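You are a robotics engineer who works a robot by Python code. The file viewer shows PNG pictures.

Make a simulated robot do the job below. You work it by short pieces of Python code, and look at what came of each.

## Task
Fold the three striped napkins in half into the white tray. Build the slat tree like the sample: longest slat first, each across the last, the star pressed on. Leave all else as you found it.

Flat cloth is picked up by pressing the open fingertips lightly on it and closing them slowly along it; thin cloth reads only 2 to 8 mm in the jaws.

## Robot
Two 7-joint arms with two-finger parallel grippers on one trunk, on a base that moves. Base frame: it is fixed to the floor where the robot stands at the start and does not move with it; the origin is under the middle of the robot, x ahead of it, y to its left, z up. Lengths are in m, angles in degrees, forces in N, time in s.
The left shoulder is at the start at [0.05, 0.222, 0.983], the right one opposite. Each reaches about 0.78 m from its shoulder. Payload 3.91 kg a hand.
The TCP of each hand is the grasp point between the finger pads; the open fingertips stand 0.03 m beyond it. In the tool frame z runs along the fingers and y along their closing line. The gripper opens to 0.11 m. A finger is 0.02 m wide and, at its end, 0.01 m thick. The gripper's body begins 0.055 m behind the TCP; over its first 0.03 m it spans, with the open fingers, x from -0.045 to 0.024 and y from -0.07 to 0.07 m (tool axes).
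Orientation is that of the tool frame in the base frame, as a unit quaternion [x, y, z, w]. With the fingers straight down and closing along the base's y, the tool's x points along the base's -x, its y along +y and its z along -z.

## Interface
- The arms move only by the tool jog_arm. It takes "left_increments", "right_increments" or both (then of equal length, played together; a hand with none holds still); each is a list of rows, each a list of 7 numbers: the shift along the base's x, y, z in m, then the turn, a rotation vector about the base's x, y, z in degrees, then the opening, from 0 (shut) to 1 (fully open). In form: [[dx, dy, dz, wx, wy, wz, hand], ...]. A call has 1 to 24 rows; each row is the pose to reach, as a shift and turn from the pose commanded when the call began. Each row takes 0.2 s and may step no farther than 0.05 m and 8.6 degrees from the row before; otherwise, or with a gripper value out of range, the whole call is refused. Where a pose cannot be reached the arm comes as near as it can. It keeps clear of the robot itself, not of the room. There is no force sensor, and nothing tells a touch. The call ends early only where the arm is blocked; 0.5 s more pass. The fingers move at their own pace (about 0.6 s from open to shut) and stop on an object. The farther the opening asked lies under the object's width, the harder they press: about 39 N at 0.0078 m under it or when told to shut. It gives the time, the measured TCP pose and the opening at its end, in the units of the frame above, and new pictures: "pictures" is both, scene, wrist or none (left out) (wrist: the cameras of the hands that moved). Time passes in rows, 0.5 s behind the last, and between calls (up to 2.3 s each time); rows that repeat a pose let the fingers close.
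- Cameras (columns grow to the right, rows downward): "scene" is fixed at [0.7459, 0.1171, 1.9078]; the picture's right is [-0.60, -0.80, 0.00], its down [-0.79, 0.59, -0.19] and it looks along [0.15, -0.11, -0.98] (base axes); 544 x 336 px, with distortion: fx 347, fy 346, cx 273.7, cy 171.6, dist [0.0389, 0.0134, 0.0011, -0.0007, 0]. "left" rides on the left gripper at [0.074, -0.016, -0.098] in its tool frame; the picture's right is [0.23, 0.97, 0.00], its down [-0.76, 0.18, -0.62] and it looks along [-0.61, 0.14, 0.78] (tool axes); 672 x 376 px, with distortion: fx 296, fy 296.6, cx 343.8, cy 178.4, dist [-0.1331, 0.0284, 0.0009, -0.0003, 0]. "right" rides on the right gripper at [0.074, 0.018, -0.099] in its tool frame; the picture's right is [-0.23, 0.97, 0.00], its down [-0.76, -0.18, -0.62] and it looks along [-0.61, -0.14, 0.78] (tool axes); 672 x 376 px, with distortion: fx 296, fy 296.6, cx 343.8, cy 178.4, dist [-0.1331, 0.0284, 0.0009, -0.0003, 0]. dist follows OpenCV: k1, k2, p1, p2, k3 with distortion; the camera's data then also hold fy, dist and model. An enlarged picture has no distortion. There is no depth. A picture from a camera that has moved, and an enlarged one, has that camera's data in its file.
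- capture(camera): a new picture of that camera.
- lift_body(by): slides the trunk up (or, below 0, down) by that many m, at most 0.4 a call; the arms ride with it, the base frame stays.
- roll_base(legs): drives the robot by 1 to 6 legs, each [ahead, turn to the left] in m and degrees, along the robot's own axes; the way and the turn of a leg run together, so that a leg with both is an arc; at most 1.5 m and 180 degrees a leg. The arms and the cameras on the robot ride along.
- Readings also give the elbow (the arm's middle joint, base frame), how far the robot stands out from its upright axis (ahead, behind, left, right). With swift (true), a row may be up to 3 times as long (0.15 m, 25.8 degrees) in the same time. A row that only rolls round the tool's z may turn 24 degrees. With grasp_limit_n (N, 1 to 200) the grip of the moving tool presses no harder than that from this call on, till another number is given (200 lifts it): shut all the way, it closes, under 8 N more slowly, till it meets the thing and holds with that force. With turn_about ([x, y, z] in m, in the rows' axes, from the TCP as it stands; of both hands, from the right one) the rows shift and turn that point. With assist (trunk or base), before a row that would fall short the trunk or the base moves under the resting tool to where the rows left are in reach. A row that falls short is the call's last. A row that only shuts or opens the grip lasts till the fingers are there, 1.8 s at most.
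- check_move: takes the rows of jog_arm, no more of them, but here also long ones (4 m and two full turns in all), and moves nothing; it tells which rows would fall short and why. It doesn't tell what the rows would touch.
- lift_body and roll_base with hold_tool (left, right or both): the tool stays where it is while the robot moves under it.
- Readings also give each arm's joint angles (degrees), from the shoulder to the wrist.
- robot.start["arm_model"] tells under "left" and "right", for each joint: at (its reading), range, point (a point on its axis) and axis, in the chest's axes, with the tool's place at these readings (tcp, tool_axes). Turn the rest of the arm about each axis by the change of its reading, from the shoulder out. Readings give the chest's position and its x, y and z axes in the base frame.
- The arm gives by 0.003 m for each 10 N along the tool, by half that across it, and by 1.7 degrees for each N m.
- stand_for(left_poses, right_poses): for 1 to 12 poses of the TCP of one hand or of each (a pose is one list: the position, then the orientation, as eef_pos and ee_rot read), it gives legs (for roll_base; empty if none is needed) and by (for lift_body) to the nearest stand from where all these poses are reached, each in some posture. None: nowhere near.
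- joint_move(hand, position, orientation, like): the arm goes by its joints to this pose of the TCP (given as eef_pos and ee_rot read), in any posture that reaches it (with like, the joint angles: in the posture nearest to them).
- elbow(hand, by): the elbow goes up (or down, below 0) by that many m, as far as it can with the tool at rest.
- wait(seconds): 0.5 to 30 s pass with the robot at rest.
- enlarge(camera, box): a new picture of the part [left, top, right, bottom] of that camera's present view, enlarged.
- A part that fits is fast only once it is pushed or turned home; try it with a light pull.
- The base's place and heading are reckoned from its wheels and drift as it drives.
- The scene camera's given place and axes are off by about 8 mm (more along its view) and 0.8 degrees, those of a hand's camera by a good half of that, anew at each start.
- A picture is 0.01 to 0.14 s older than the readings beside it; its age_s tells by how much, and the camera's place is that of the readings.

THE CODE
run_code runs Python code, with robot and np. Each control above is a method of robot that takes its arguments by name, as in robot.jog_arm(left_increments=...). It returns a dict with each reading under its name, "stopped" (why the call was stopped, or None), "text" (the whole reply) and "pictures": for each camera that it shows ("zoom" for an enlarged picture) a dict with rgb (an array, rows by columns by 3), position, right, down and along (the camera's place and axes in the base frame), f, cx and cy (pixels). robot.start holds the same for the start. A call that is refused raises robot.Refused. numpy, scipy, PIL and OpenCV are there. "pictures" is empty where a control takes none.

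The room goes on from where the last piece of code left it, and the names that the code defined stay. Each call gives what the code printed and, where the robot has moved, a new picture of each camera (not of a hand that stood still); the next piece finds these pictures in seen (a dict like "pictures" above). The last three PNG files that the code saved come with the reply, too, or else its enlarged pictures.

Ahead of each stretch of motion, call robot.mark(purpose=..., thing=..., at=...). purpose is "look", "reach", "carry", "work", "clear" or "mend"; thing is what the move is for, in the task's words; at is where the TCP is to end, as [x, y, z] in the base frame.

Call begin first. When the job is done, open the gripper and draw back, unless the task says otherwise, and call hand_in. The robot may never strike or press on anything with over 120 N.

Request:
begin()

```text
The code runs in /workdir/runs/start0.
time: 0.0
left_eef_pos: [0.3329, 0.2282, 0.9572]
left_ee_rot: [0.0, 1.0, 0.0, 0.0]
left_opening: 0.11
left_joint angles: [-18.2, 132.8, 38.8, 120.1, 131.6, -81.0, 48.2]
left_elbow: [0.131, 0.432, 1.179]
right_eef_pos: [0.3975, -0.0688, 0.953]
right_ee_rot: [0.0, 1.0, 0.0, 0.0]
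right_opening: 0.11
right_joint angles: [95.7, 22.8, -66.1, 98.6, -80.1, 114.8, -100.9]
right_elbow: [0.329, -0.321, 1.019]
trunk travel left (down, up): [-0.225, 0.257]
robot x, y, heading: [0.0006, 0.0, -0.0]
stands out: [0.44, 0.29, 0.5, 0.39]
chest position: [0.0, -0.0, 0.983]
chest axes: [[1.0, 0.0, 0.0], [0.0, 1.0, 0.0], [0.0, 0.0, 1.0]]
at 0 s; pictures: scene, right, left
```

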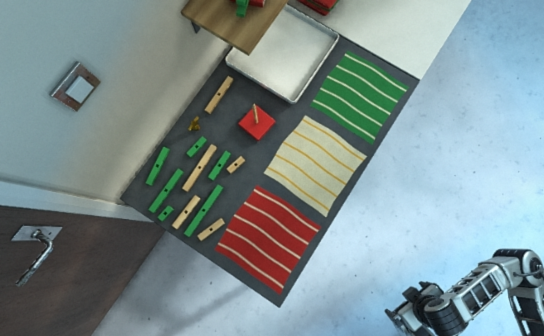

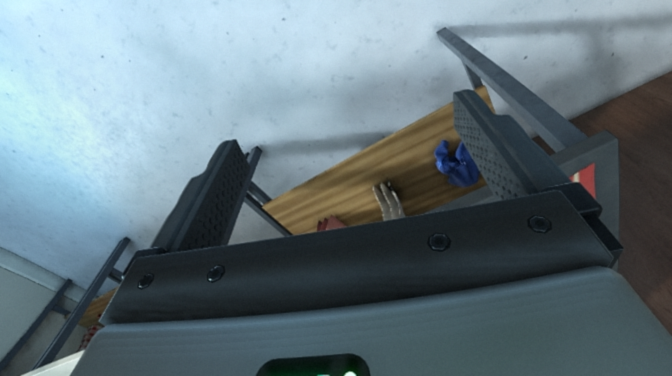

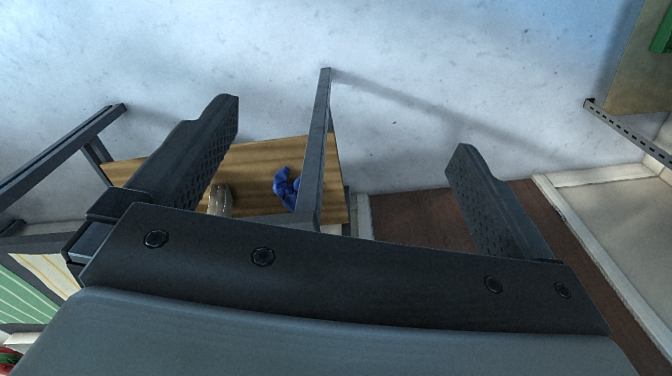

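```python
print(robot.start.keys())
for k,v in robot.start.items():
    if k not in('pictures','text'): print(k,v)
for c,p in robot.start['pictures'].items():
    print(c,{k:v for k,v in p.items() if k!='rgb'})
r=robot.enlarge(camera='scene',box=[110,0,440,320])
print(r['text'])
```

```text
dict_keys(['stopped', 'text', 'time', 'left_eef_pos', 'left_ee_rot', 'left_opening', 'left_joint angles', 'left_elbow', 'right_eef_pos', 'right_ee_rot', 'right_opening', 'right_joint angles', 'right_elbow', 'trunk travel left (down, up)', 'robot x, y, heading', 'stands out', 'chest position', 'chest axes', 'pictures', 'arm_model'])
stopped None
time 0.0
left_eef_pos [0.3329, 0.2282, 0.9572]
left_ee_rot [0.0, 1.0, 0.0, 0.0]
left_opening 0.11
left_joint angles [-18.2, 132.8, 38.8, 120.1, 131.6, -81.0, 48.2]
left_elbow [0.131, 0.432, 1.179]
right_eef_pos [0.3975, -0.0688, 0.953]
right_ee_rot [0.0, 1.0, 0.0, 0.0]
right_opening 0.11
right_joint angles [95.7, 22.8, -66.1, 98.6, -80.1, 114.8, -100.9]
right_elbow [0.329, -0.321, 1.019]
trunk travel left (down, up) [-0.225, 0.257]
robot x, y, heading [0.0006, 0.0, -0.0]
stands out [0.44, 0.29, 0.5, 0.39]
chest position [0.0, -0.0, 0.983]
chest axes [[1.0, 0.0, 0.0], [0.0, 1.0, 0.0], [0.0, 0.0, 1.0]]
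arm_model {'left': {'at': [-18.15, 132.81, 38.81, 120.12, 131.6, -80.97, 48.23], 'range': [[-66.0, 170.0], [-23.0, 147.0], [-147.0, 147.0], [2.0, 144.0], [-164.0, 164.0], [-115.0, 115.0], [-172.0, 172.0]], 'point': [[0.05, 0.1578, 0.0], [0.05, 0.2222, 0.0], [0.0689, 0.2877, 0.0577], [0.1307, 0.432, 0.1961], [0.2039, 0.3726, 0.1948], [0.3328, 0.2283, 0.1642], [0.3328, 0.2283, 0.1092]], 'axis': [[0.0, -1.0, 0.0], [0.9502, 0.0, -0.3115], [-0.2117, -0.7336, -0.6458], [0.4175, 0.5296, -0.7384], [-0.6581, 0.7365, 0.1561], [-0.7457, -0.6663, -0.0003], [-0.0008, 0.0004, 1.0]], 'slides': [False, False, False, False, False, False, False], 'tcp': [0.3329, 0.2282, -0.0258], 'tool_axes': [[-1.0, -0.0002, -0.0008], [-0.0002, 1.0, -0.0004], [0.0008, -0.0004, -1.0]]}, 'right': {'at': [95.73, 22.77, -66.13, 98.63, -80.06, 114.78, -100.85], 'range': [[-66.0, 170.0], [-23.0, 147.0], [-147.0, 147.0], [2.0, 144.0], [-164.0, 164.0], [-115.0, 115.0], [-172.0, 172.0]], 'point': [[0.05, -0.1578, 0.0], [0.05, -0.2222, 0.0], [0.1319, -0.2568, 0.0082], [0.3293, -0.3206, 0.0362], [0.3641, -0.2435, 0.0779], [0.3975, -0.0689, 0.16], [0.3975, -0.0689, 0.105]], 'axis': [[0.0, -1.0, 0.0], [0.0999, 0.0, -0.995], [0.9174, -0.3871, 0.0921], [-0.2472, -0.3731, 0.8943], [0.1706, 0.8917, 0.4192], [-0.9822, 0.1879, -0.0001], [0.0001, 0.0001, -1.0]], 'slides': [False, False, False, False, False, False, False], 'tcp': [0.3975, -0.0688, -0.03], 'tool_axes': [[-1.0, -0.0004, -0.0001], [-0.0004, 1.0, 0.0001], [0.0001, 0.0001, -1.0]]}}
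scene {'position': array([0.7459, 0.1171, 1.9078]), 'right': array([-0.5966, -0.8025,  0.    ]), 'down': array([-0.7881,  0.5859, -0.189 ]), 'along': array([ 0.1516, -0.1127, -0.982 ]), 'f': 347.0, 'cx': 273.7, 'cy': 171.6, 'fy': 346.0, 'dist': array([ 0.0389,  0.0134,  0.0011, -0.0007,  0.    ]), 'model': 'radial', 'age_s': 0.09}
right {'position': array([ 0.3242, -0.0499,  1.0513]), 'right': array([0.2276, 0.9738, 0.    ]), 'down': array([ 0.7602, -0.1777,  0.6249]), 'along': array([ 0.6085, -0.1422, -0.7808]), 'f': 296.0, 'cx': 343.8, 'cy': 178.4, 'fy': 296.6, 'dist': array([-0.1331,  0.0284,  0.0009, -0.0003,  0.    ]), 'model': 'radial', 'age_s': 0.108}
left {'position': array([0.2577, 0.2123, 1.0562]), 'right': array([-0.2275,  0.9738, -0.0014]), 'down': array([0.7601, 0.1785, 0.6247]), 'along': array([ 0.6086,  0.141 , -0.7808]), 'f': 296.0, 'cx': 343.8, 'cy': 178.4, 'fy': 296.6, 'dist': array([-0.1331,  0.0284,  0.0009, -0.0003,  0.    ]), 'model': 'radial', 'age_s': 0.104}
1.05 times; it has an f, cx and cy of its own
at 0 s; pictures: 002_zoom.png
```

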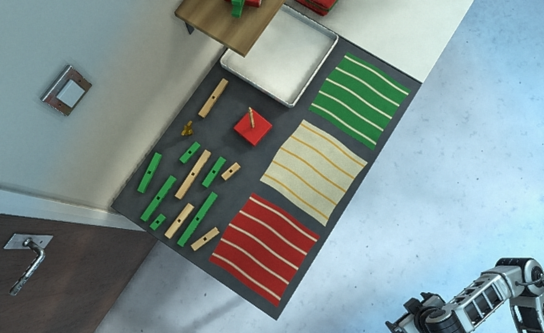

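```python
from PIL import Image
Z={}
def zoom(cam,box,name,scale=2):
    r=robot.enlarge(camera=cam,box=box)
    p=r['pictures']['zoom']; Z[name]=p
    im=Image.fromarray(p['rgb']); im=im.resize((im.width*scale,im.height*scale),Image.BICUBIC); im.save(name+'.png')
    print(name,r['text'].split('\n')[0],p['rgb'].shape,{k:v for k,v in p.items() if k!='rgb'})
    return p
zoom('scene',[120,130,280,250],'slats')
zoom('scene',[170,0,350,110],'tray')
zoom('scene',[180,70,290,150],'base')
```

```text
slats 2.77 times; it has an f, cx and cy of its own (333, 544, 3) {'position': array([0.7459, 0.1171, 1.9078]), 'right': array([-0.5966, -0.8025,  0.    ]), 'down': array([-0.7881,  0.5859, -0.189 ]), 'along': array([ 0.1516, -0.1127, -0.982 ]), 'f': 961.7, 'cx': 474.2, 'cy': 115.4, 'age_s': 0.09}
tray 3.03 times; it has an f, cx and cy of its own (333, 544, 3) {'position': array([0.7459, 0.1171, 1.9078]), 'right': array([-0.5966, -0.8025,  0.    ]), 'down': array([-0.7881,  0.5859, -0.189 ]), 'along': array([ 0.1516, -0.1127, -0.982 ]), 'f': 1053.0, 'cx': 312.9, 'cy': 518.5, 'age_s': 0.09}
base 4.16 times; it has an f, cx and cy of its own (333, 544, 3) {'position': array([0.7459, 0.1171, 1.9078]), 'right': array([-0.5966, -0.8025,  0.    ]), 'down': array([-0.7881,  0.5859, -0.189 ]), 'along': array([ 0.1516, -0.1127, -0.982 ]), 'f': 1444.0, 'cx': 432.3, 'cy': 422.7, 'age_s': 0.09}
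at 0 s; pictures: slats.png, tray.png, base.png
```

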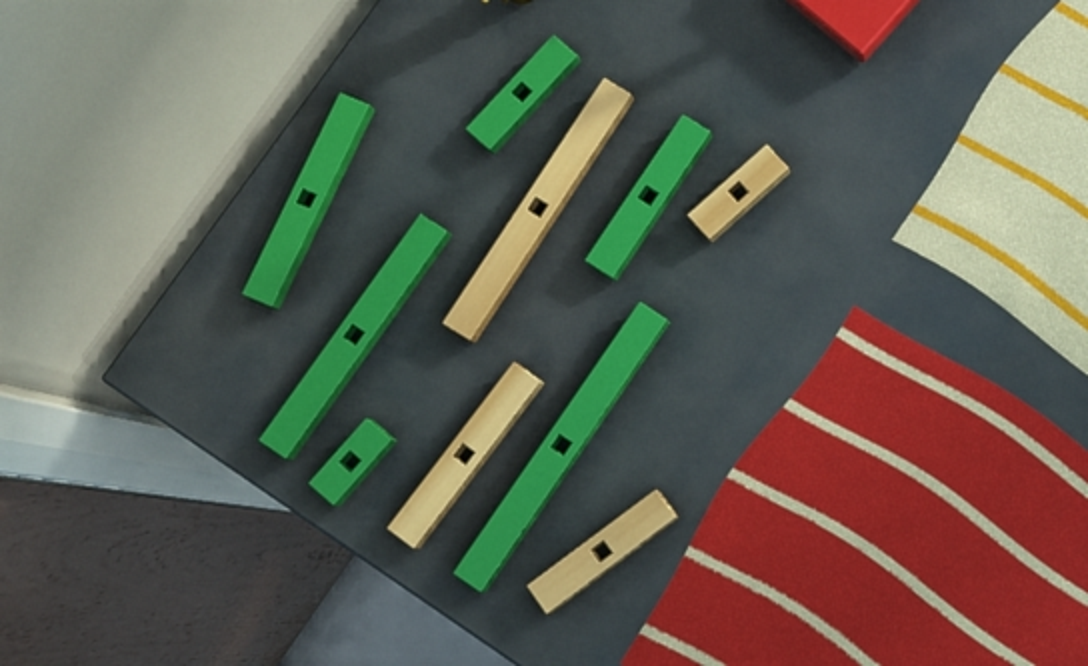

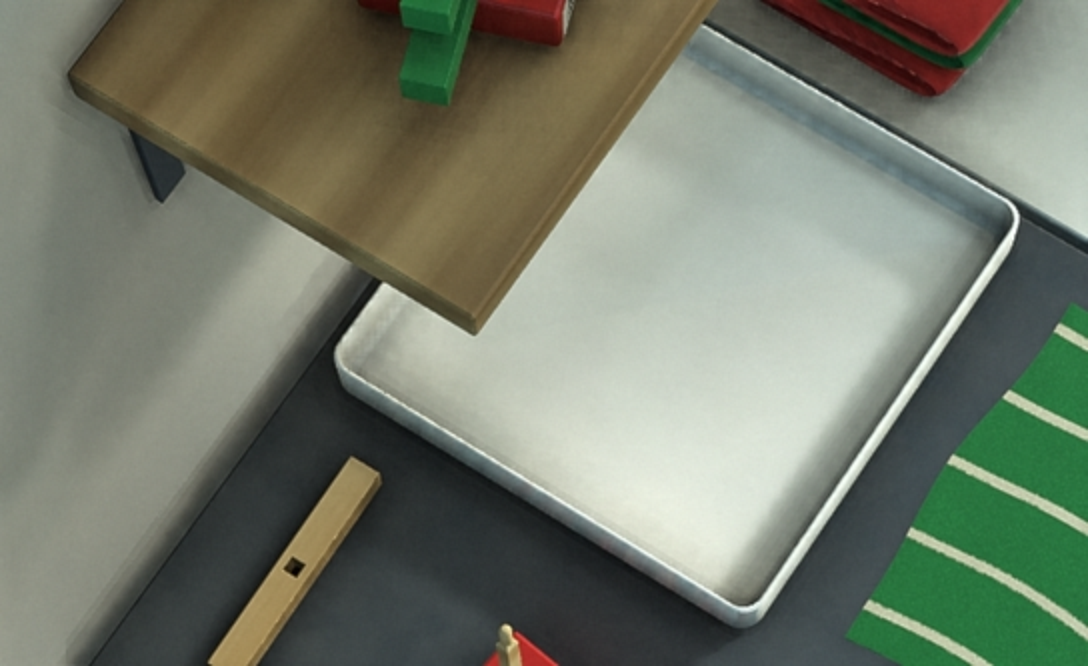

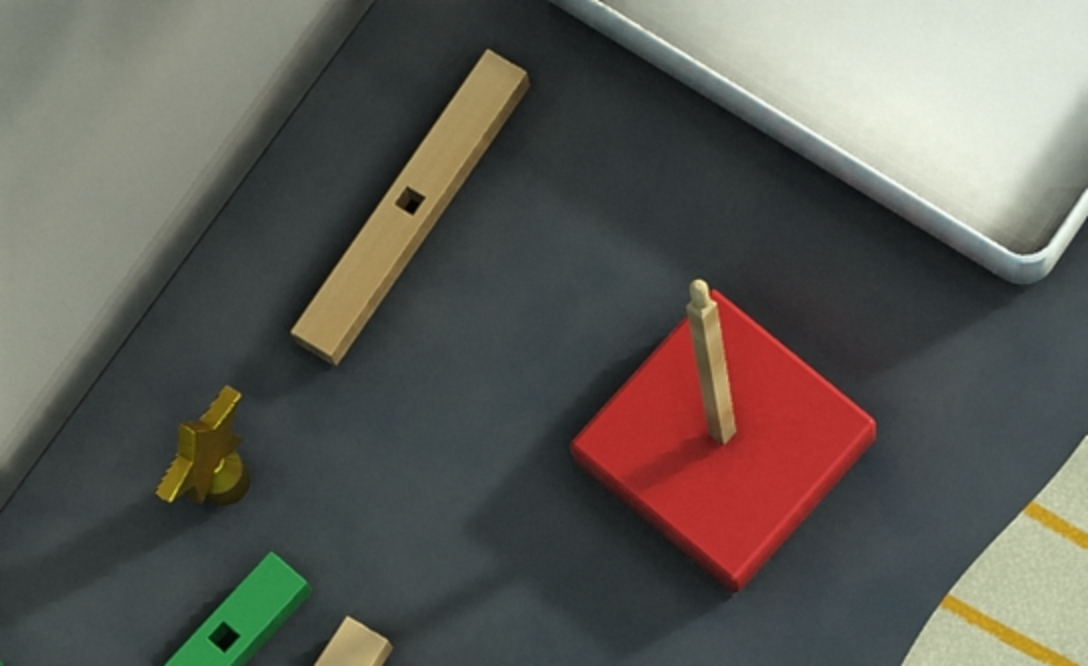

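```python
zoom('scene',[210,0,300,50],'sample')
zoom('scene',[260,0,440,150],'nap1')
zoom('scene',[200,105,400,315],'nap2')
```

```text
sample 6.07 times; it has an f, cx and cy of its own (333, 544, 3) {'position': array([0.7459, 0.1171, 1.9078]), 'right': array([-0.5966, -0.8025,  0.    ]), 'down': array([-0.7881,  0.5859, -0.189 ]), 'along': array([ 0.1516, -0.1127, -0.982 ]), 'f': 2108.0, 'cx': 384.5, 'cy': 1042.8, 'age_s': 0.09}
nap1 2.23 times; it has an f, cx and cy of its own (333, 544, 3) {'position': array([0.7459, 0.1171, 1.9078]), 'right': array([-0.5966, -0.8025,  0.    ]), 'down': array([-0.7881,  0.5859, -0.189 ]), 'along': array([ 0.1516, -0.1127, -0.982 ]), 'f': 774.7, 'cx': 103.1, 'cy': 380.8, 'age_s': 0.09}
nap2 1.59 times; it has an f, cx and cy of its own (333, 544, 3) {'position': array([0.7459, 0.1171, 1.9078]), 'right': array([-0.5966, -0.8025,  0.    ]), 'down': array([-0.7881,  0.5859, -0.189 ]), 'along': array([ 0.1516, -0.1127, -0.982 ]), 'f': 551.8, 'cx': 230.5, 'cy': 105.9, 'age_s': 0.09}
at 0 s; pictures: sample.png, nap1.png, nap2.png
```

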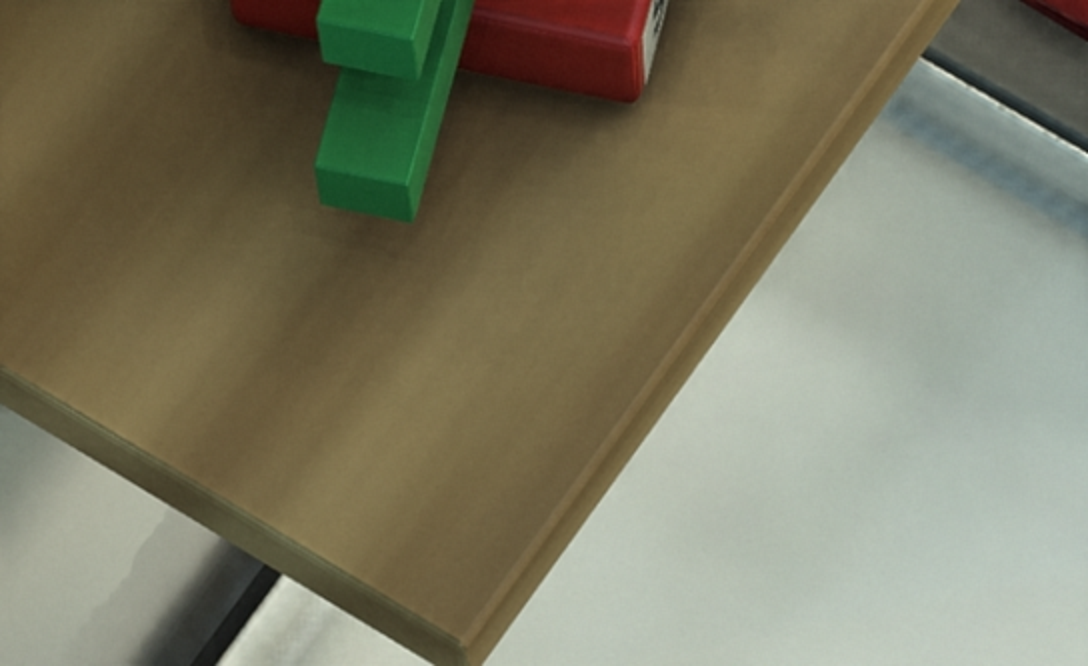

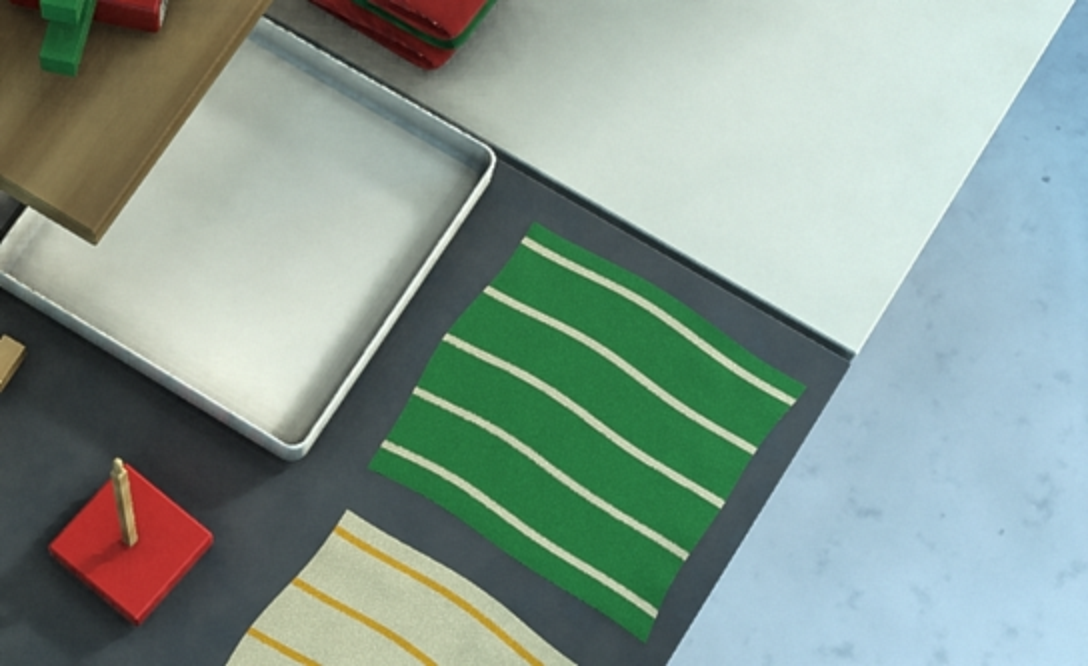

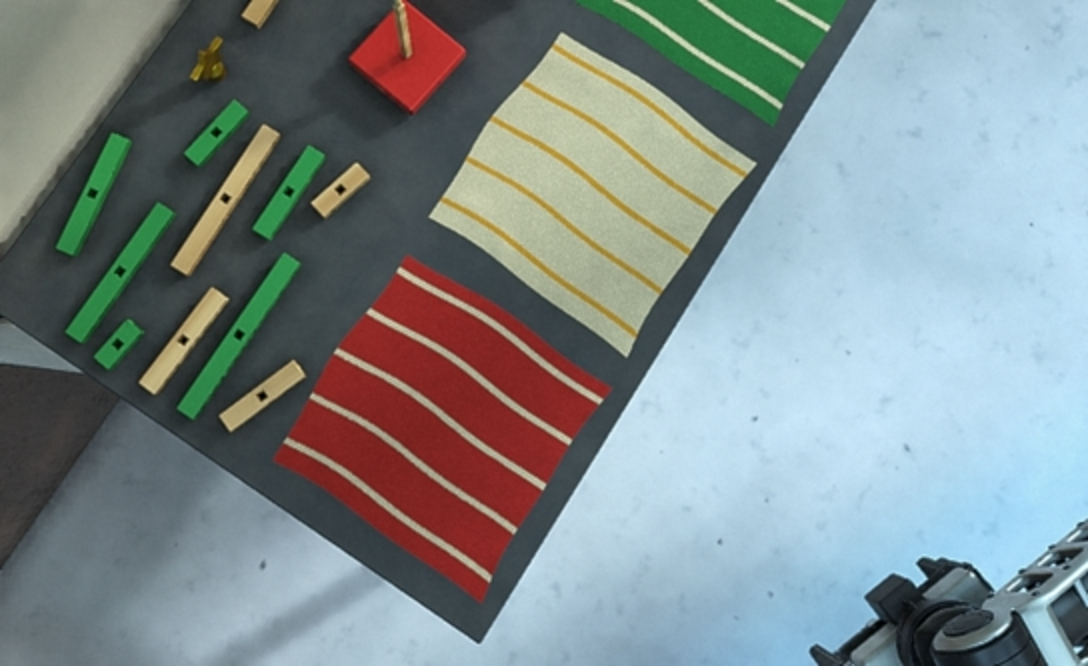

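```python
import cv2
from scipy.spatial.transform import Rotation as R
def ray(p,u,v):
    f=p['f']; fy=p.get('fy',f)
    if 'dist' in p and p['dist'] is not None:
        K=np.array([[f,0,p['cx']],[0,fy,p['cy']],[0,0,1.]])
        xy=cv2.undistortPointsIter(np.array([[[u,v]]],float),K,np.array(p['dist'],float),None,None,(cv2.TERM_CRITERIA_COUNT|cv2.TERM_CRITERIA_EPS,100,1e-9))[0,0]
    else: xy=[(u-p['cx'])/f,(v-p['cy'])/fy]
    d=np.array(p['along'])+xy[0]*np.array(p['right'])+xy[1]*np.array(p['down'])
    return np.array(p['position'],float),d/np.linalg.norm(d)
def onz(p,u,v,z):
    o,d=ray(p,u,v); return o+d*(z-o[2])/d[2]
def proj(p,X):
    X=np.array(X,float)-p['position']
    x=X@p['right']/(X@p['along']); y=X@p['down']/(X@p['along'])
    f=p['f']; fy=p.get('fy',f)
    if 'dist' in p:
        k1,k2,p1,p2,k3=p['dist']; r2=x*x+y*y; s=1+k1*r2+k2*r2**2+k3*r2**3
        x,y=x*s+2*p1*x*y+p2*(r2+2*x*x), y*s+p1*(r2+2*y*y)+2*p2*x*y
    return np.array([f*x+p['cx'],fy*y+p['cy']])
def tri(*obs):
    A=np.zeros((3,3));b=np.zeros(3);rs=[]
    for p,u,v in obs:
        o,d=ray(p,u,v);M=np.eye(3)-np.outer(d,d);A+=M;b+=M@o;rs.append((o,M))
    X=np.linalg.solve(A,b)
    return X,[round(float(np.linalg.norm(M@(X-o))),4) for o,M in rs]
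def zp(name,u,v,s=2): return (Z[name],(u+.5)/s-.5,(v+.5)/s-.5)
S0=robot.start['pictures']
zoom('left',[0,200,150,376],'L0')
zoom('right',[530,100,672,260],'R0')
zoom('left',[250,160,400,260],'L1')
```

```text
L0 1.80 times; it has an f, cx and cy of its own (378, 672, 3) {'position': array([0.2577, 0.2123, 1.0562]), 'right': array([-0.2275,  0.9738, -0.0014]), 'down': array([0.7601, 0.1785, 0.6247]), 'along': array([ 0.6086,  0.141 , -0.7808]), 'f': 533.9, 'cx': 755.4, 'cy': -41.1, 'age_s': 0.104}
R0 2.01 times; it has an f, cx and cy of its own (378, 672, 3) {'position': array([ 0.3242, -0.0499,  1.0513]), 'right': array([0.2276, 0.9738, 0.    ]), 'down': array([ 0.7602, -0.1777,  0.6249]), 'along': array([ 0.6085, -0.1422, -0.7808]), 'f': 596.4, 'cx': -172.1, 'cy': 186.2, 'age_s': 0.108}
L1 3.70 times; it has an f, cx and cy of its own (378, 672, 3) {'position': array([0.2577, 0.2123, 1.0562]), 'right': array([-0.2275,  0.9738, -0.0014]), 'down': array([0.7601, 0.1785, 0.6247]), 'along': array([ 0.6086,  0.141 , -0.7808]), 'f': 1096.6, 'cx': 408.0, 'cy': 69.0, 'age_s': 0.104}
at 0 s; pictures: L0.png, R0.png, L1.png
```

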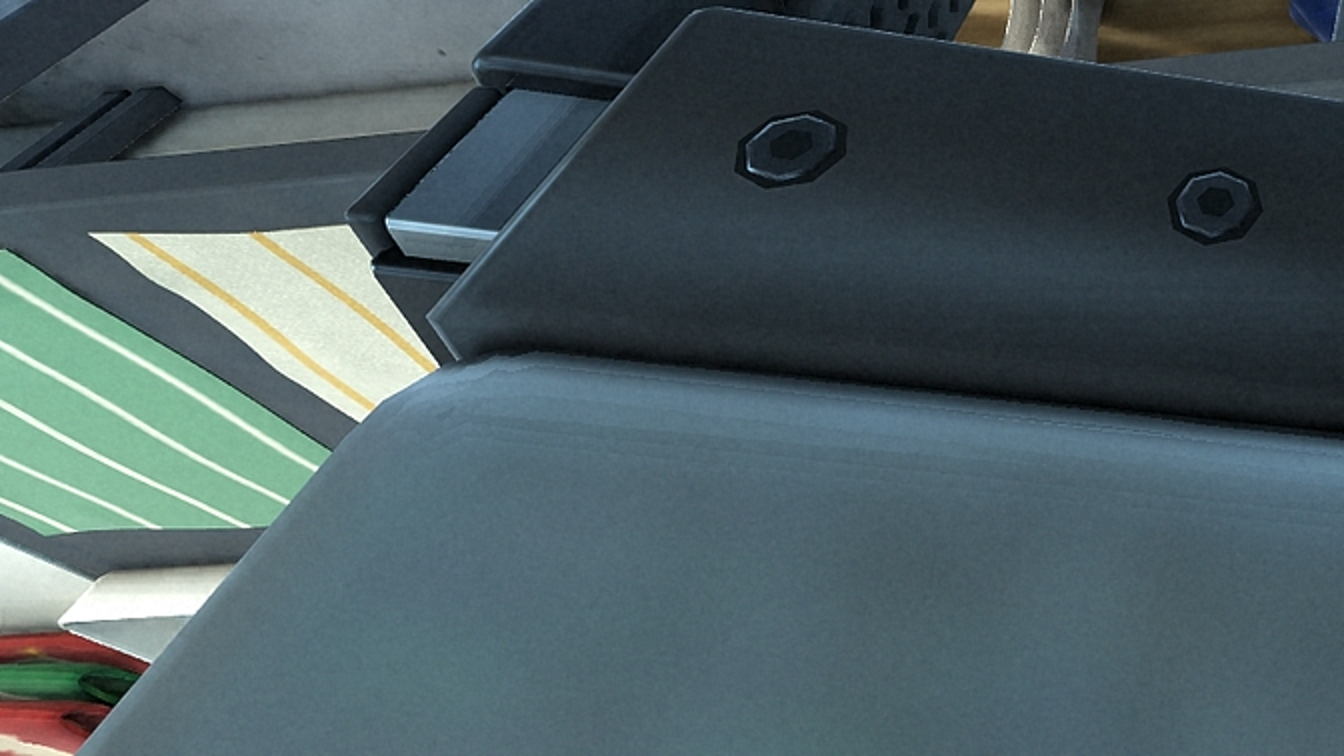

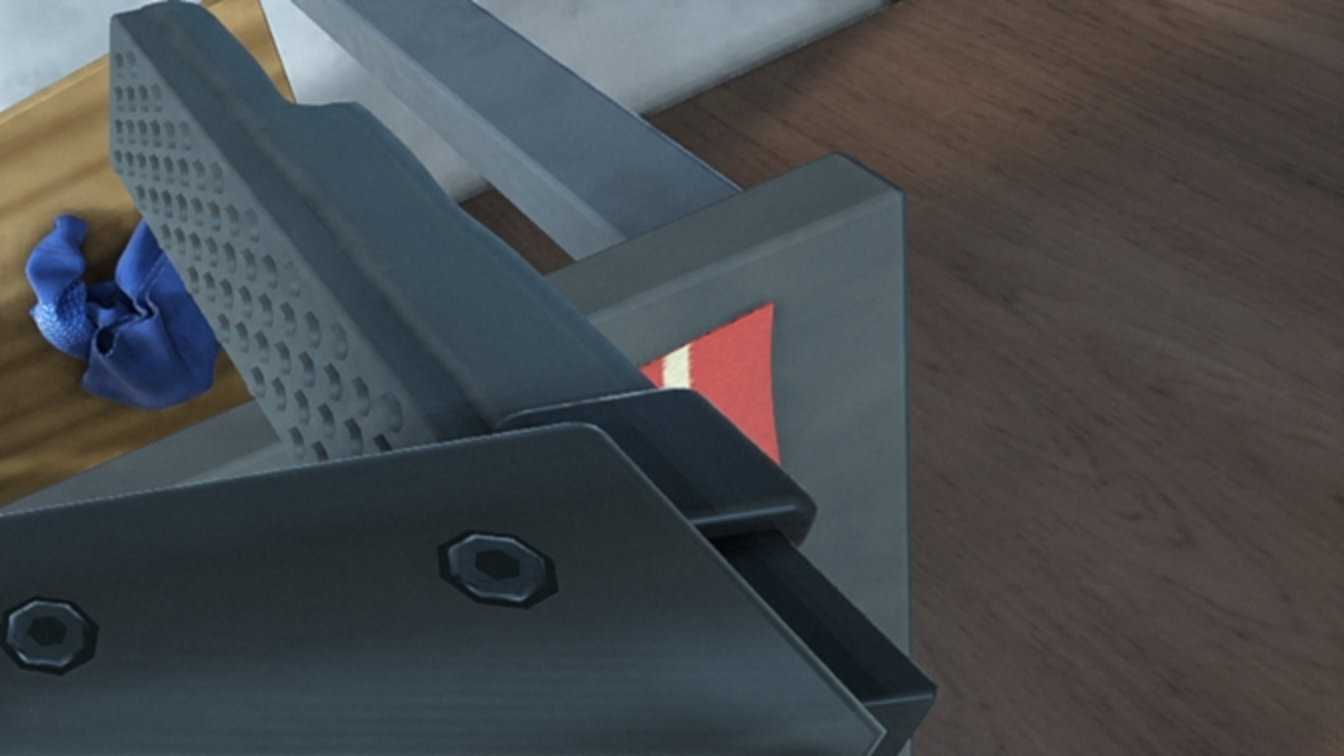

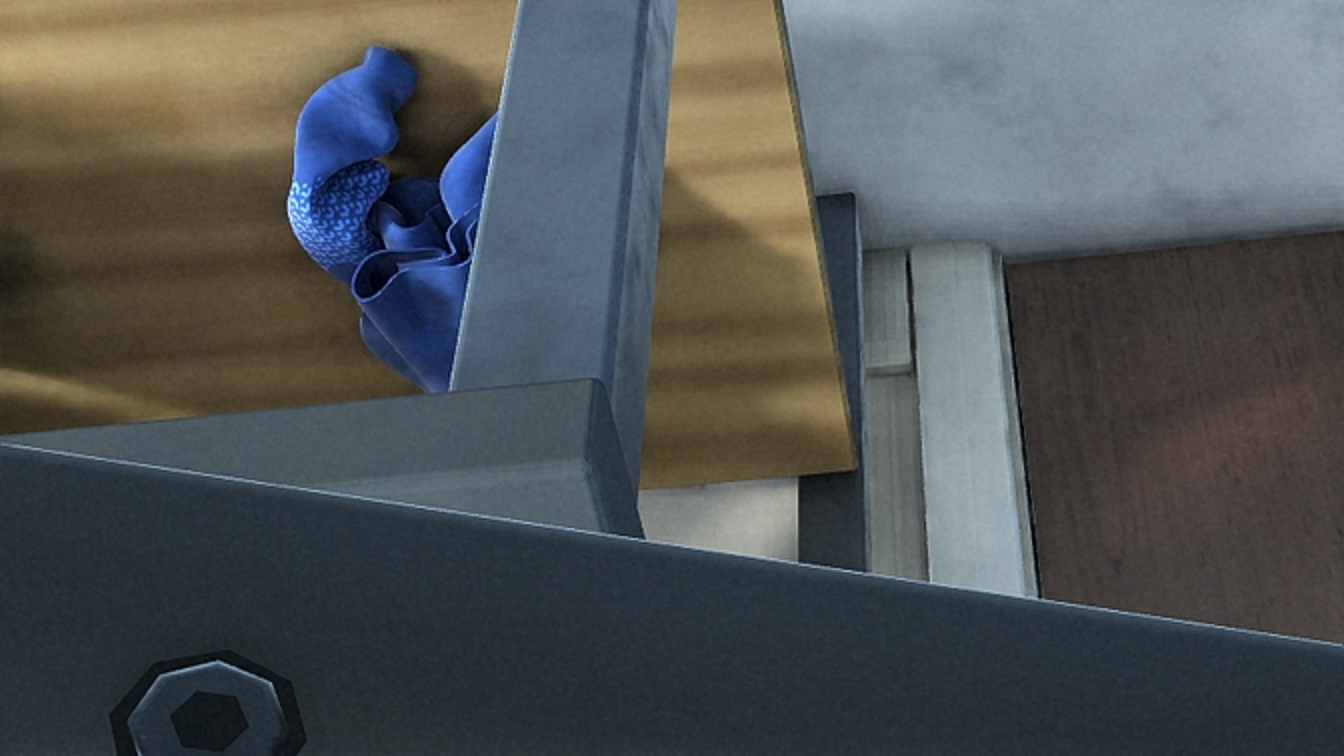

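```python
print('table corner',tri(zp('nap2',480,642),zp('R0',904,194),zp('L1',586,462)))
print('red corner',tri(zp('nap2',484,603),zp('R0',773,303)))
print('yellow corner',tri(zp('nap2',756,163),zp('L0',90,233)))
print('green corner',tri(zp('nap1',647,642),zp('L0',8,250)))
print('green far corner',tri(zp('nap1',533,223),zp('L0',45,536)))
```

```text
table corner (array([0.56366496, 0.23511346, 0.77119829]), [0.0092, 0.0064, 0.0043])
red corner (array([0.59052068, 0.20735205, 0.77485149]), [0.0072, 0.0072])
yellow corner (array([ 0.77725948, -0.29109678,  0.78406251]), [0.0008, 0.0008])
green corner (array([ 0.79602458, -0.33060998,  0.78598238]), [0.0001, 0.0001])
green far corner (array([ 1.11064988, -0.47286429,  0.79449383]), [0.0, 0.0])
at 0 s; pictures: none, as the robot has not moved
```

```python
np.set_printoptions(precision=4,suppress=True,linewidth=160)
ZT=0.78
def w(name,u,v,z=ZT,s=2): return onz(*zp(name,u,v,s),z)
print('table',w('nap2',480,642),w('nap1',850,360),w('slats',104,378), w('nap1',493,150))
print('red',[w('nap2',*q)[:2] for q in [(484,603),(612,391),(408,255),(274,460)]])
print('yel',[w('nap2',*q)[:2] for q in [(628,357),(756,163),(562,32),(429,216)]])
print('grn',[w('nap1',*q)[:2] for q in [(647,642),(806,388),(533,223),(369,466)]])
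print('tray rim',[w('tray',*q,z=ZT+.035)[:2] for q in [(750,612),(1018,210),(336,355),(700,25)]])
print('base',[w('base',*q,z=ZT+.02)[:2] for q in [(737,582),(875,425),(715,290),(572,445),(722,440)]])
print('star',w('base',222,480))
print('shelf z=1.2',w('tray',474,322,1.2),w('tray',70,75,1.2),w('tray',715,0,1.2))
print('shelf z=1.3',w('tray',474,322,1.3),w('tray',70,75,1.3),w('tray',715,0,1.3))
# rectified top view
def topview(p,x0,x1,y0,y1,z,res=0.001):
    xs=np.arange(x1,x0,-res); ys=np.arange(y1,y0,-res)
    X,Y=np.meshgrid(xs,ys,indexing='ij')
    P=np.stack([X,Y,np.full_like(X,z)],-1)-p['position']
    d=P@p['along']; x=P@p['right']/d; y=P@p['down']/d
    if 'dist' in p:
        k1,k2,p1,p2,k3=p['dist']; r2=x*x+y*y; s=1+k1*r2+k2*r2**2+k3*r2**3
        x,y=x*s+2*p1*x*y+p2*(r2+2*x*x), y*s+p1*(r2+2*y*y)+2*p2*x*y
    u=p['f']*x+p['cx']; v=p.get('fy',p['f'])*y+p['cy']
    u[d<0]=-10
    return cv2.remap(p['rgb'],u.astype('f4'),v.astype('f4'),cv2.INTER_CUBIC)
im=topview(S0['scene'],0.2,1.6,-0.8,0.7,ZT,0.0015)
Image.fromarray(im).save('top.png')
```

```text
table [0.5693 0.2261 0.78  ] [ 0.877  -0.6057  0.78  ] [1.1461 0.4391 0.78  ] [ 1.1843 -0.495   0.78  ]
red [array([0.5958, 0.2014]), array([ 0.682 , -0.0246]), array([0.9169, 0.0588]), array([0.8297, 0.2879])]
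yel [array([ 0.6991, -0.0587]), array([ 0.7779, -0.2919]), array([ 1.0139, -0.2167]), array([0.937 , 0.0171])]
grn [array([ 0.7962, -0.3331]), array([ 0.8797, -0.5629]), array([ 1.1154, -0.4806]), array([ 1.0317, -0.251 ])]
tray rim [array([ 1.0652, -0.205 ]), array([ 1.1676, -0.4754]), array([ 1.3266, -0.1107]), array([ 1.3708, -0.401 ])]
base [array([ 1.0331, -0.0329]), array([ 1.0528, -0.116 ]), array([ 1.1375, -0.0982]), array([ 1.1186, -0.0134]), array([ 1.0844, -0.0629])]
star [1.1983 0.1074 0.78  ]
shelf z=1.2 [ 1.1026 -0.0786  1.2   ] [ 1.2749 -0.0161  1.2   ] [ 1.1558 -0.2294  1.2   ]
shelf z=1.3 [ 1.0522 -0.0509  1.3   ] [1.2002 0.0028 1.3   ] [ 1.0979 -0.1804  1.3   ]
at 0 s; pictures: top.png
```

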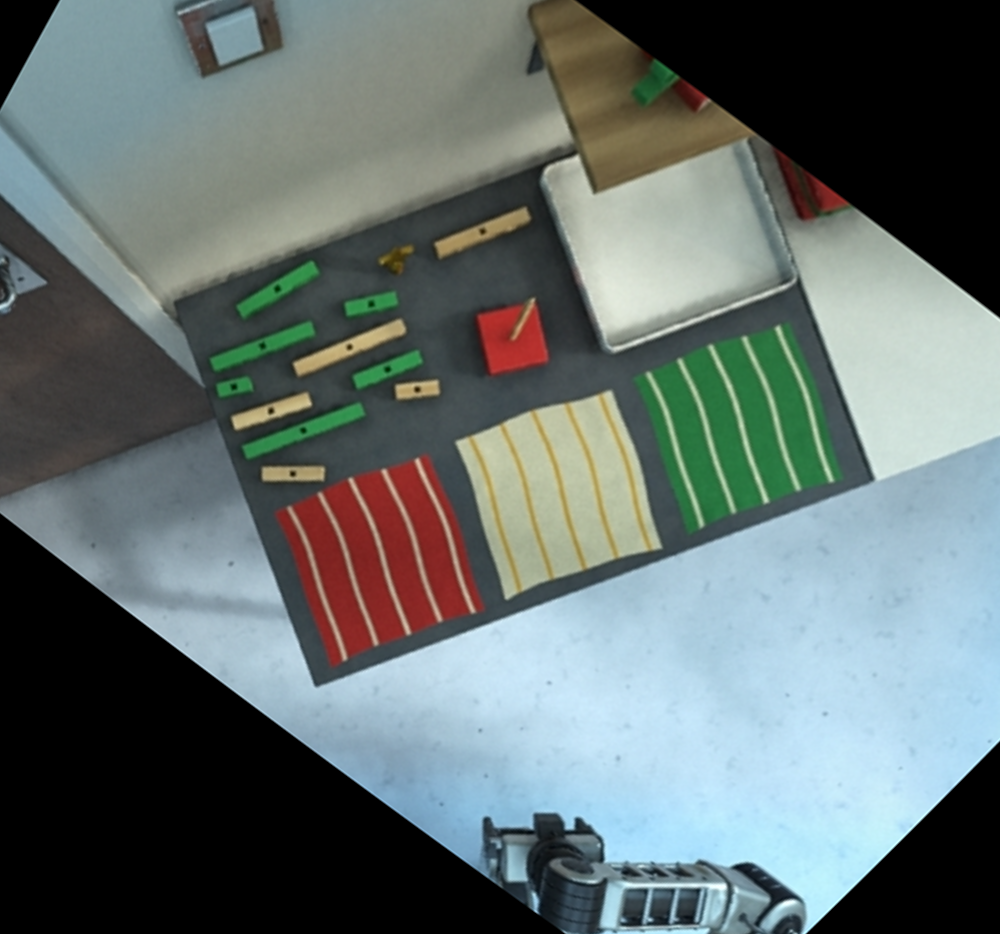

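```python
zoom('left',[200,50,400,200],'L2')
zoom('right',[380,10,560,130],'R2')
zoom('right',[200,120,400,250],'R3')
A=np.array([0.5693,0.2261]); B=np.array([0.877,-0.6057])
ev=(A-B)/np.linalg.norm(A-B); eu=np.array([ev[1],-ev[0]]); TH=np.degrees(np.arctan2(eu[1],eu[0])); print(TH,eu,ev)
def T(X): X=np.array(X); return np.r_[(X[:2]-A)@eu,(X[:2]-A)@ev,X[2:]]
def W(u,v,z=None):
    p=A+u*eu+v*ev
    return p if z is None else np.r_[p,z]
print('table',T(w('nap1',850,360)),T(w('slats',104,378)), T(w('nap1',493,150)))
print('red',[T(w('nap2',*q))[:2] for q in [(484,603),(612,391),(408,255),(274,460)]])
print('yel',[T(w('nap2',*q))[:2] for q in [(628,357),(756,163),(562,32),(429,216)]])
print('grn',[T(w('nap1',*q))[:2] for q in [(647,642),(806,388),(533,223),(369,466)]])
print('tray rim',[T(w('tray',*q,z=ZT+.035))[:2] for q in [(750,612),(1018,210),(336,355),(700,25)]])
print('base',[T(w('base',*q,z=ZT+.02))[:2] for q in [(737,582),(875,425),(715,290),(572,445),(722,440)]])
print('star',T(w('base',222,480)))
for z in (1.1,1.15,1.2): print('shelf',T(w('tray',474,322,z)),T(w('tray',70,75,z)),T(w('tray',715,0,z)), T(w('sample',640,40,z+.02)))
for z in (.88,.9,.92,.94): print('post top',T(w('base',700,287,z)))
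print('robot',T([0,0]))
```

```text
L2 2.38 times; it has an f, cx and cy of its own (378, 672, 3) {'position': array([0.2577, 0.2123, 1.0562]), 'right': array([-0.2275,  0.9738, -0.0014]), 'down': array([0.7601, 0.1785, 0.6247]), 'along': array([ 0.6086,  0.141 , -0.7808]), 'f': 705.7, 'cx': 448.5, 'cy': 324.5, 'age_s': 0.104}
R2 2.67 times; it has an f, cx and cy of its own (378, 672, 3) {'position': array([ 0.3242, -0.0499,  1.0513]), 'right': array([0.2276, 0.9738, 0.    ]), 'down': array([ 0.7602, -0.1777,  0.6249]), 'along': array([ 0.6085, -0.1422, -0.7808]), 'f': 791.4, 'cx': -38.7, 'cy': 507.3, 'age_s': 0.108}
R3 2.80 times; it has an f, cx and cy of its own (378, 672, 3) {'position': array([ 0.3242, -0.0499,  1.0513]), 'right': array([0.2276, 0.9738, 0.    ]), 'down': array([ 0.7602, -0.1777,  0.6249]), 'along': array([ 0.6085, -0.1422, -0.7808]), 'f': 828.9, 'cx': 465.7, 'cy': 169.7, 'age_s': 0.108}
20.30047484627875 [0.9379 0.3469] [-0.3469  0.9379]
table [-0.     -0.8869  0.78  ] [ 0.6149 -0.0003  0.78  ] [ 0.3266 -0.8897  0.78  ]
red [array([ 0.0163, -0.0324]), array([ 0.0187, -0.2743]), array([ 0.268 , -0.2775]), array([ 0.2656, -0.0324])]
yel [array([ 0.023 , -0.3122]), array([ 0.0159, -0.5581]), array([ 0.2634, -0.5695]), array([ 0.2724, -0.3236])]
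grn [array([ 0.0188, -0.6032]), array([ 0.0174, -0.8477]), array([ 0.267 , -0.8522]), array([ 0.2682, -0.6079])]
tray rim [array([ 0.3155, -0.5764]), array([ 0.3178, -0.8655]), array([ 0.5934, -0.5786]), array([ 0.5342, -0.8662])]
base [array([ 0.3451, -0.4038]), array([ 0.3348, -0.4886]), array([ 0.4204, -0.5013]), array([ 0.4321, -0.4152]), array([ 0.3828, -0.4498])]
star [ 0.5487 -0.3295  0.78  ]
shelf [ 0.4321 -0.5142  1.1   ] [ 0.6413 -0.5155  1.1   ] [ 0.4293 -0.6967  1.1   ] [ 0.4719 -0.6422  1.12  ]
shelf [ 0.4133 -0.4925  1.15  ] [ 0.6095 -0.4937  1.15  ] [ 0.4107 -0.6637  1.15  ] [ 0.4501 -0.6118  1.17  ]
shelf [ 0.3945 -0.4708  1.2   ] [ 0.5778 -0.4719  1.2   ] [ 0.392  -0.6307  1.2   ] [ 0.4283 -0.5814  1.22  ]
post top [ 0.4047 -0.4748  0.88  ]
post top [ 0.3993 -0.4688  0.9   ]
post top [ 0.3939 -0.4627  0.92  ]
post top [ 0.3885 -0.4566  0.94  ]
robot [-0.6124 -0.0145]
at 0 s; pictures: L2.png, R2.png, R3.png
```

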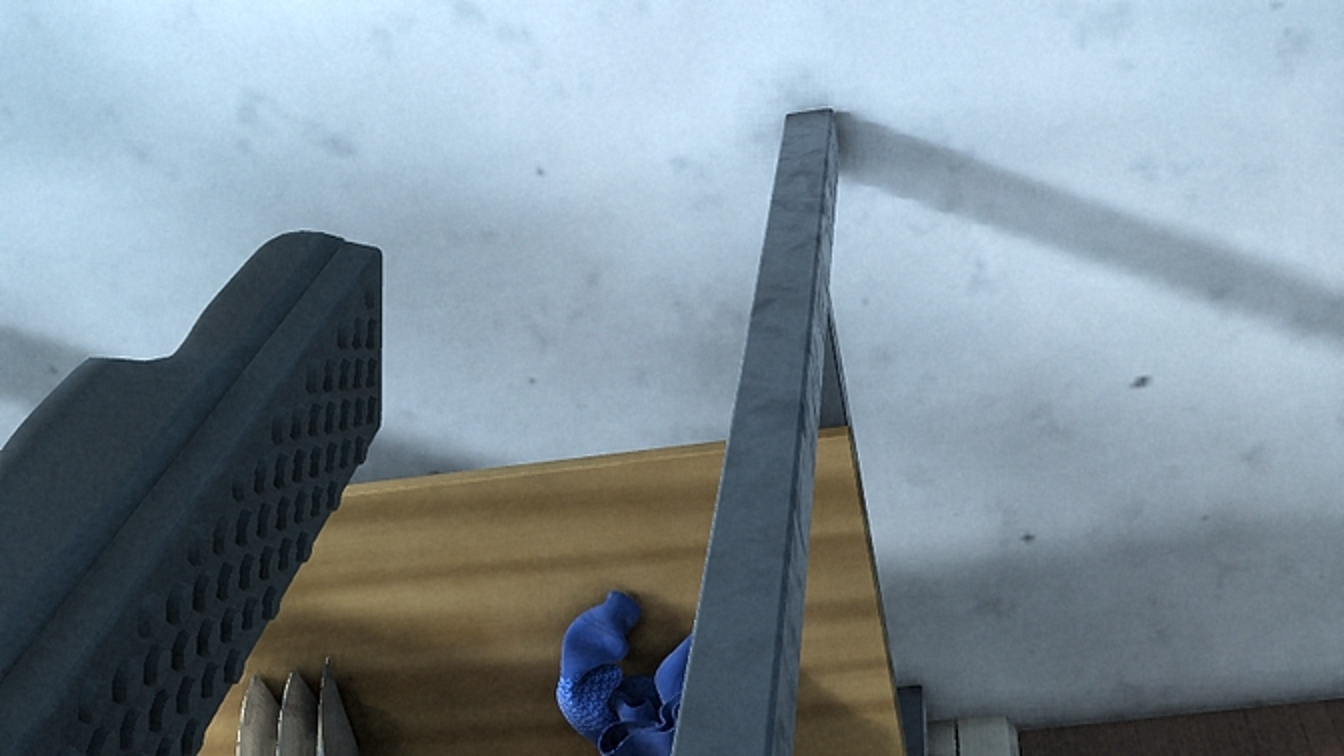

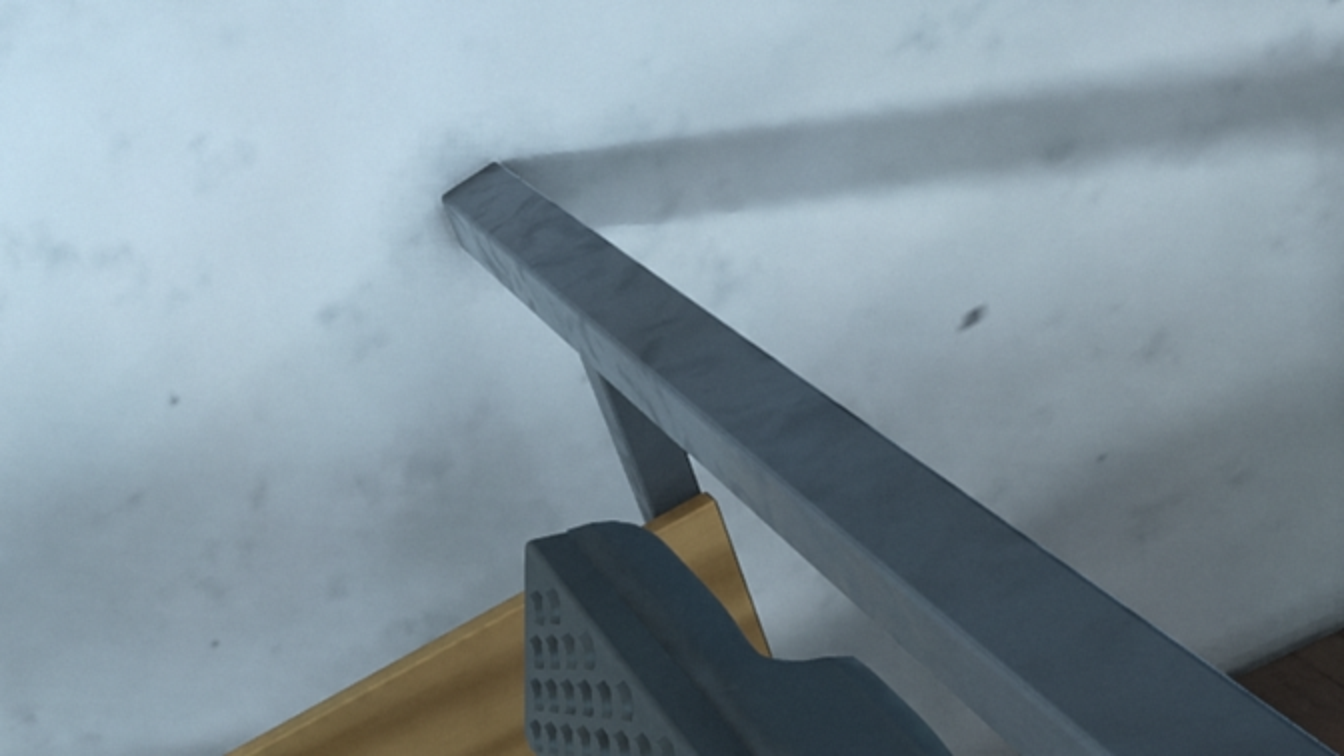

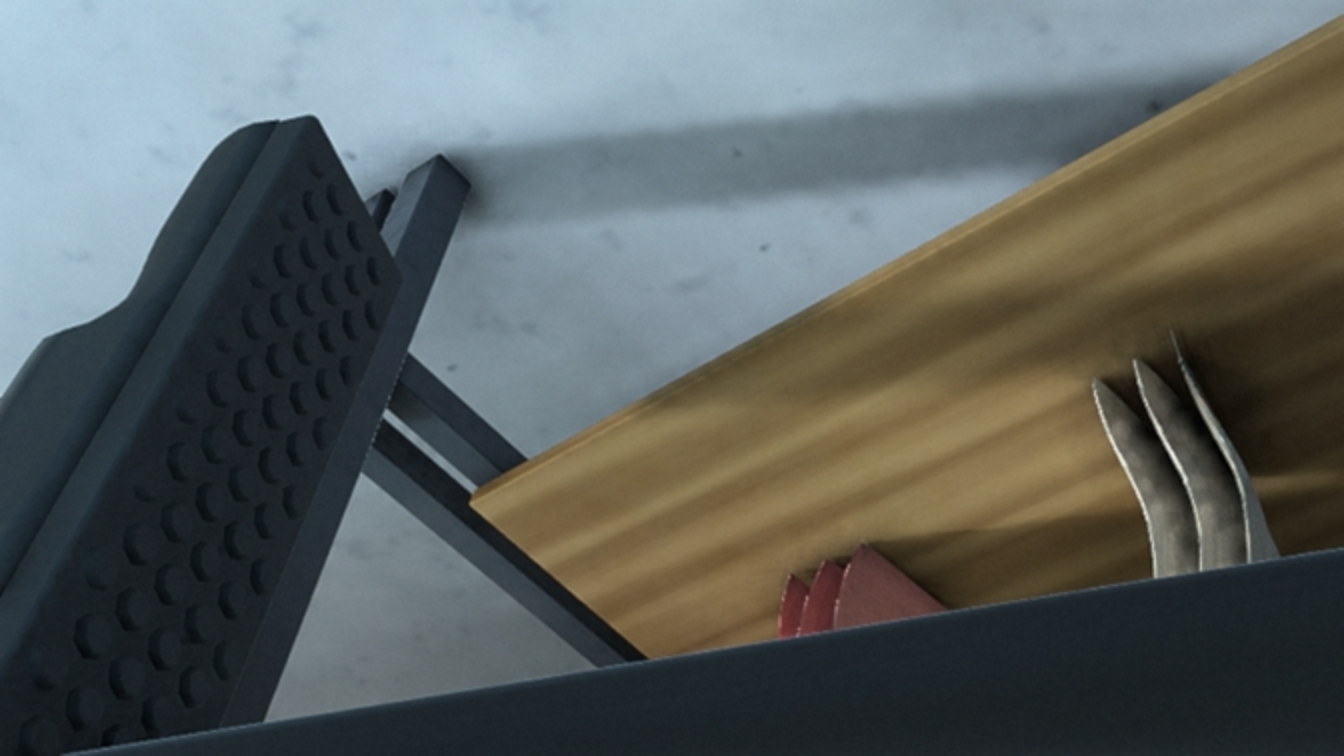

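```python
X,res=tri(zp('L2',848,430),zp('R2',714,499));print('low shelf corner',T(X),res)
print('other corner',T(w('R3',472,502,X[2])))
print('leg L',T(w('L2',832,110,0)),T(w('L2',787,115,0)),T(w('R2',497,162,0)),T(w('R2',443,200,0)))
print('leg R',T(w('R3',440,155,0)),T(w('R3',470,185,0)))
def rotT(tilt=0,yaw=0,side=0):
    # default down pose, yaw about the vertical (table frame), then lean fingers forward (+u) by tilt, to the left by side
    R0=R.from_quat([0,1,0,0])
    return R.from_euler('z',TH,degrees=True)*R.from_euler('x',side,degrees=True)*R.from_euler('y',-tilt,degrees=True)*R.from_euler('z',yaw,degrees=True)*R0
print(rotT(30,-90).as_matrix())
def pose(u,v,z,rot): return list(W(u,v,z))+list(rot.as_quat())
r=robot.stand_for(left_poses=[pose(.46,-.62,.94,rotT(30,-90)),pose(.36,-.62,.82,rotT(30,-90))],right_poses=[pose(.46,-.82,.94,rotT(30,90)),pose(.36,-.82,.82,rotT(30,90))])
print(r['text'])
r=robot.stand_for(left_poses=[pose(.55,-.33,.82,rotT(0,0)),pose(.383,-.45,.96,rotT(0,0))])
print(r['text'])
```

```text
low shelf corner [0.1634 0.003  0.2334] [0.003, 0.003]
other corner [ 0.1655 -0.8762  0.2334]
leg L [0.0322 0.0038 0.    ] [ 0.0316 -0.0296  0.    ] [0.0226 0.0049 0.    ] [ 0.0243 -0.0296  0.    ]
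leg R [ 0.0268 -0.8463  0.    ] [ 0.0588 -0.8462  0.    ]
[[-0.3469  0.8122  0.4689]
 [ 0.9379  0.3005  0.1735]
 [-0.      0.5    -0.866 ]]
legs: [[0.0, -32.0], [0.7075, 0.0], [0.0, 47.0]]
by: 0.1
legs: [[0.0, -26.6], [0.6708, 0.0], [0.0, -3.4]]
by: -0.1
at 0 s; pictures: scene
```

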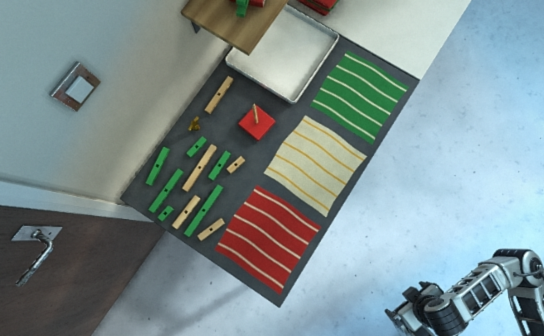

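```python
sl={'g1':((652,311),(470,582),(562,444)),'g2':((435,223),(275,449),(353,334)),'g3':((357,99),(261,299),(306,198)),'g4':((696,122),(601,269),(648,195)),'g5':((567,46),(480,139),(521,91)),'g6':((381,428),(323,494),(351,460)),
'w1':((618,87),(458,331),(538,207)),'w3':((528,371),(402,537),(465,454)),'w4':((667,500),(537,600),(602,550)),'w5':((777,156),(699,228),(738,191))}
for k,(a,b,c) in sl.items():
    a,b,c=[T(w('slats',*q,z=ZT+.02)) for q in (a,b,c)]
    d=b-a; print(k,'c',c[:2],'len %.3f'%np.linalg.norm(d),'dir from +v %.1f'%np.degrees(np.arctan2(-d[0],d[1])))
a,b,c=[T(w('base',*q,z=ZT+.02)) for q in ((508,60),(312,342),(410,201))]; print('w2',c,np.linalg.norm(a-b))
AM=robot.start['arm_model']
def fk(side,q):
    m=AM[side]; Rm=np.eye(3); t=np.zeros(3); pts=[];axs=[]
    for i in range(7):
        p=Rm@np.array(m['point'][i])+t; a=Rm@np.array(m['axis'][i]); a/=np.linalg.norm(a)
        pts.append(p);axs.append(a)
        Ri=R.from_rotvec(a*np.radians(q[i]-m['at'][i])).as_matrix()
        Rm=Ri@Rm; t=Ri@(t-p)+p
    return Rm@np.array(m['tcp'])+t, Rm@np.array(m['tool_axes']).T, np.array(pts), np.array(axs)
for s in('left','right'):
    p,Rm,pts,axs=fk(s,[0,0,0,0,0,0,0]); print(s,p,'\n',Rm,'\n',pts,'\n',axs)
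```

```text
g1 c [ 0.3624 -0.1166] len 0.184 dir from +v 0.6
g2 c [ 0.5009 -0.1024] len 0.157 dir from +v 0.3
g3 c [ 0.572  -0.1524] len 0.130 dir from +v 10.9
g4 c [ 0.4044 -0.2637] len 0.103 dir from +v 2.0
g5 c [ 0.5038 -0.2744] len 0.075 dir from +v -7.8
g6 c [ 0.4585 -0.0431] len 0.049 dir from +v -6.4
w1 c [ 0.4545 -0.2224] len 0.171 dir from +v 2.0
w3 c [ 0.4057 -0.0815] len 0.117 dir from +v -2.5
w4 c [ 0.3087 -0.0799] len 0.091 dir from +v -19.0
w5 c [ 0.3614 -0.2946] len 0.063 dir from +v -13.0
w2 [ 0.546  -0.4653  0.8   ] 0.14434334483916392
left [ 0.0499  0.2221 -0.7756] 
 [[-1.     -0.0001 -0.0001]
 [-0.0001  1.      0.0002]
 [ 0.0001  0.0002 -1.    ]] 
 [[ 0.05    0.1578  0.    ]
 [ 0.05    0.2222  0.    ]
 [ 0.05    0.2222 -0.0893]
 [ 0.07    0.2222 -0.2976]
 [ 0.05    0.2222 -0.3898]
 [ 0.05    0.2222 -0.5856]
 [ 0.0499  0.2221 -0.6406]] 
 [[ 0.     -1.      0.    ]
 [ 1.      0.     -0.    ]
 [ 0.     -0.      1.    ]
 [ 0.     -1.     -0.0001]
 [ 0.     -0.0001  1.    ]
 [ 0.0001 -1.     -0.0001]
 [ 0.0001 -0.0002  1.    ]]
right [ 0.05   -0.2222 -0.7756] 
 [[-1.     -0.0001  0.    ]
 [-0.0001  1.     -0.0002]
 [-0.     -0.0002 -1.    ]] 
 [[ 0.05   -0.1578  0.    ]
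 [ 0.05   -0.2222  0.    ]
 [ 0.05   -0.2222 -0.0893]
 [ 0.07   -0.2223 -0.2977]
 [ 0.05   -0.2222 -0.3898]
 [ 0.05   -0.2223 -0.5856]
 [ 0.05   -0.2223 -0.6406]] 
 [[ 0.     -1.      0.    ]
 [-1.      0.     -0.0001]
 [ 0.0001 -0.0001 -1.    ]
 [ 0.     -1.      0.0001]
 [ 0.0001 -0.0001 -1.    ]
 [ 0.0001 -1.      0.0002]
 [ 0.     -0.0002 -1.    ]]
at 0 s; pictures: none, as the robot has not moved
```

```python
p=zoom('scene',[300,220,544,336],'rob')
im=cv2.resize(p['rgb'],None,fx=2,fy=2,interpolation=cv2.INTER_CUBIC)
for z,col in((0.0,(255,0,0)),(0.25,(255,255,0))):
  for rad in(0.1,0.2,0.29):
    pts=np.array([proj(p,[rad*np.cos(a),rad*np.sin(a),z])*2 for a in np.linspace(0,2*np.pi,60)]).astype(int)
    cv2.polylines(im,[pts],False,col,1)
Image.fromarray(im).save('rob.png')
```

```text
rob 2.29 times; it has an f, cx and cy of its own (333, 544, 3) {'position': array([0.7459, 0.1171, 1.9078]), 'right': array([-0.5966, -0.8025,  0.    ]), 'down': array([-0.7881,  0.5859, -0.189 ]), 'along': array([ 0.1516, -0.1127, -0.982 ]), 'f': 795.8, 'cx': -59.9, 'cy': -61.0, 'age_s': 0.09}
at 0 s; pictures: rob.png
```

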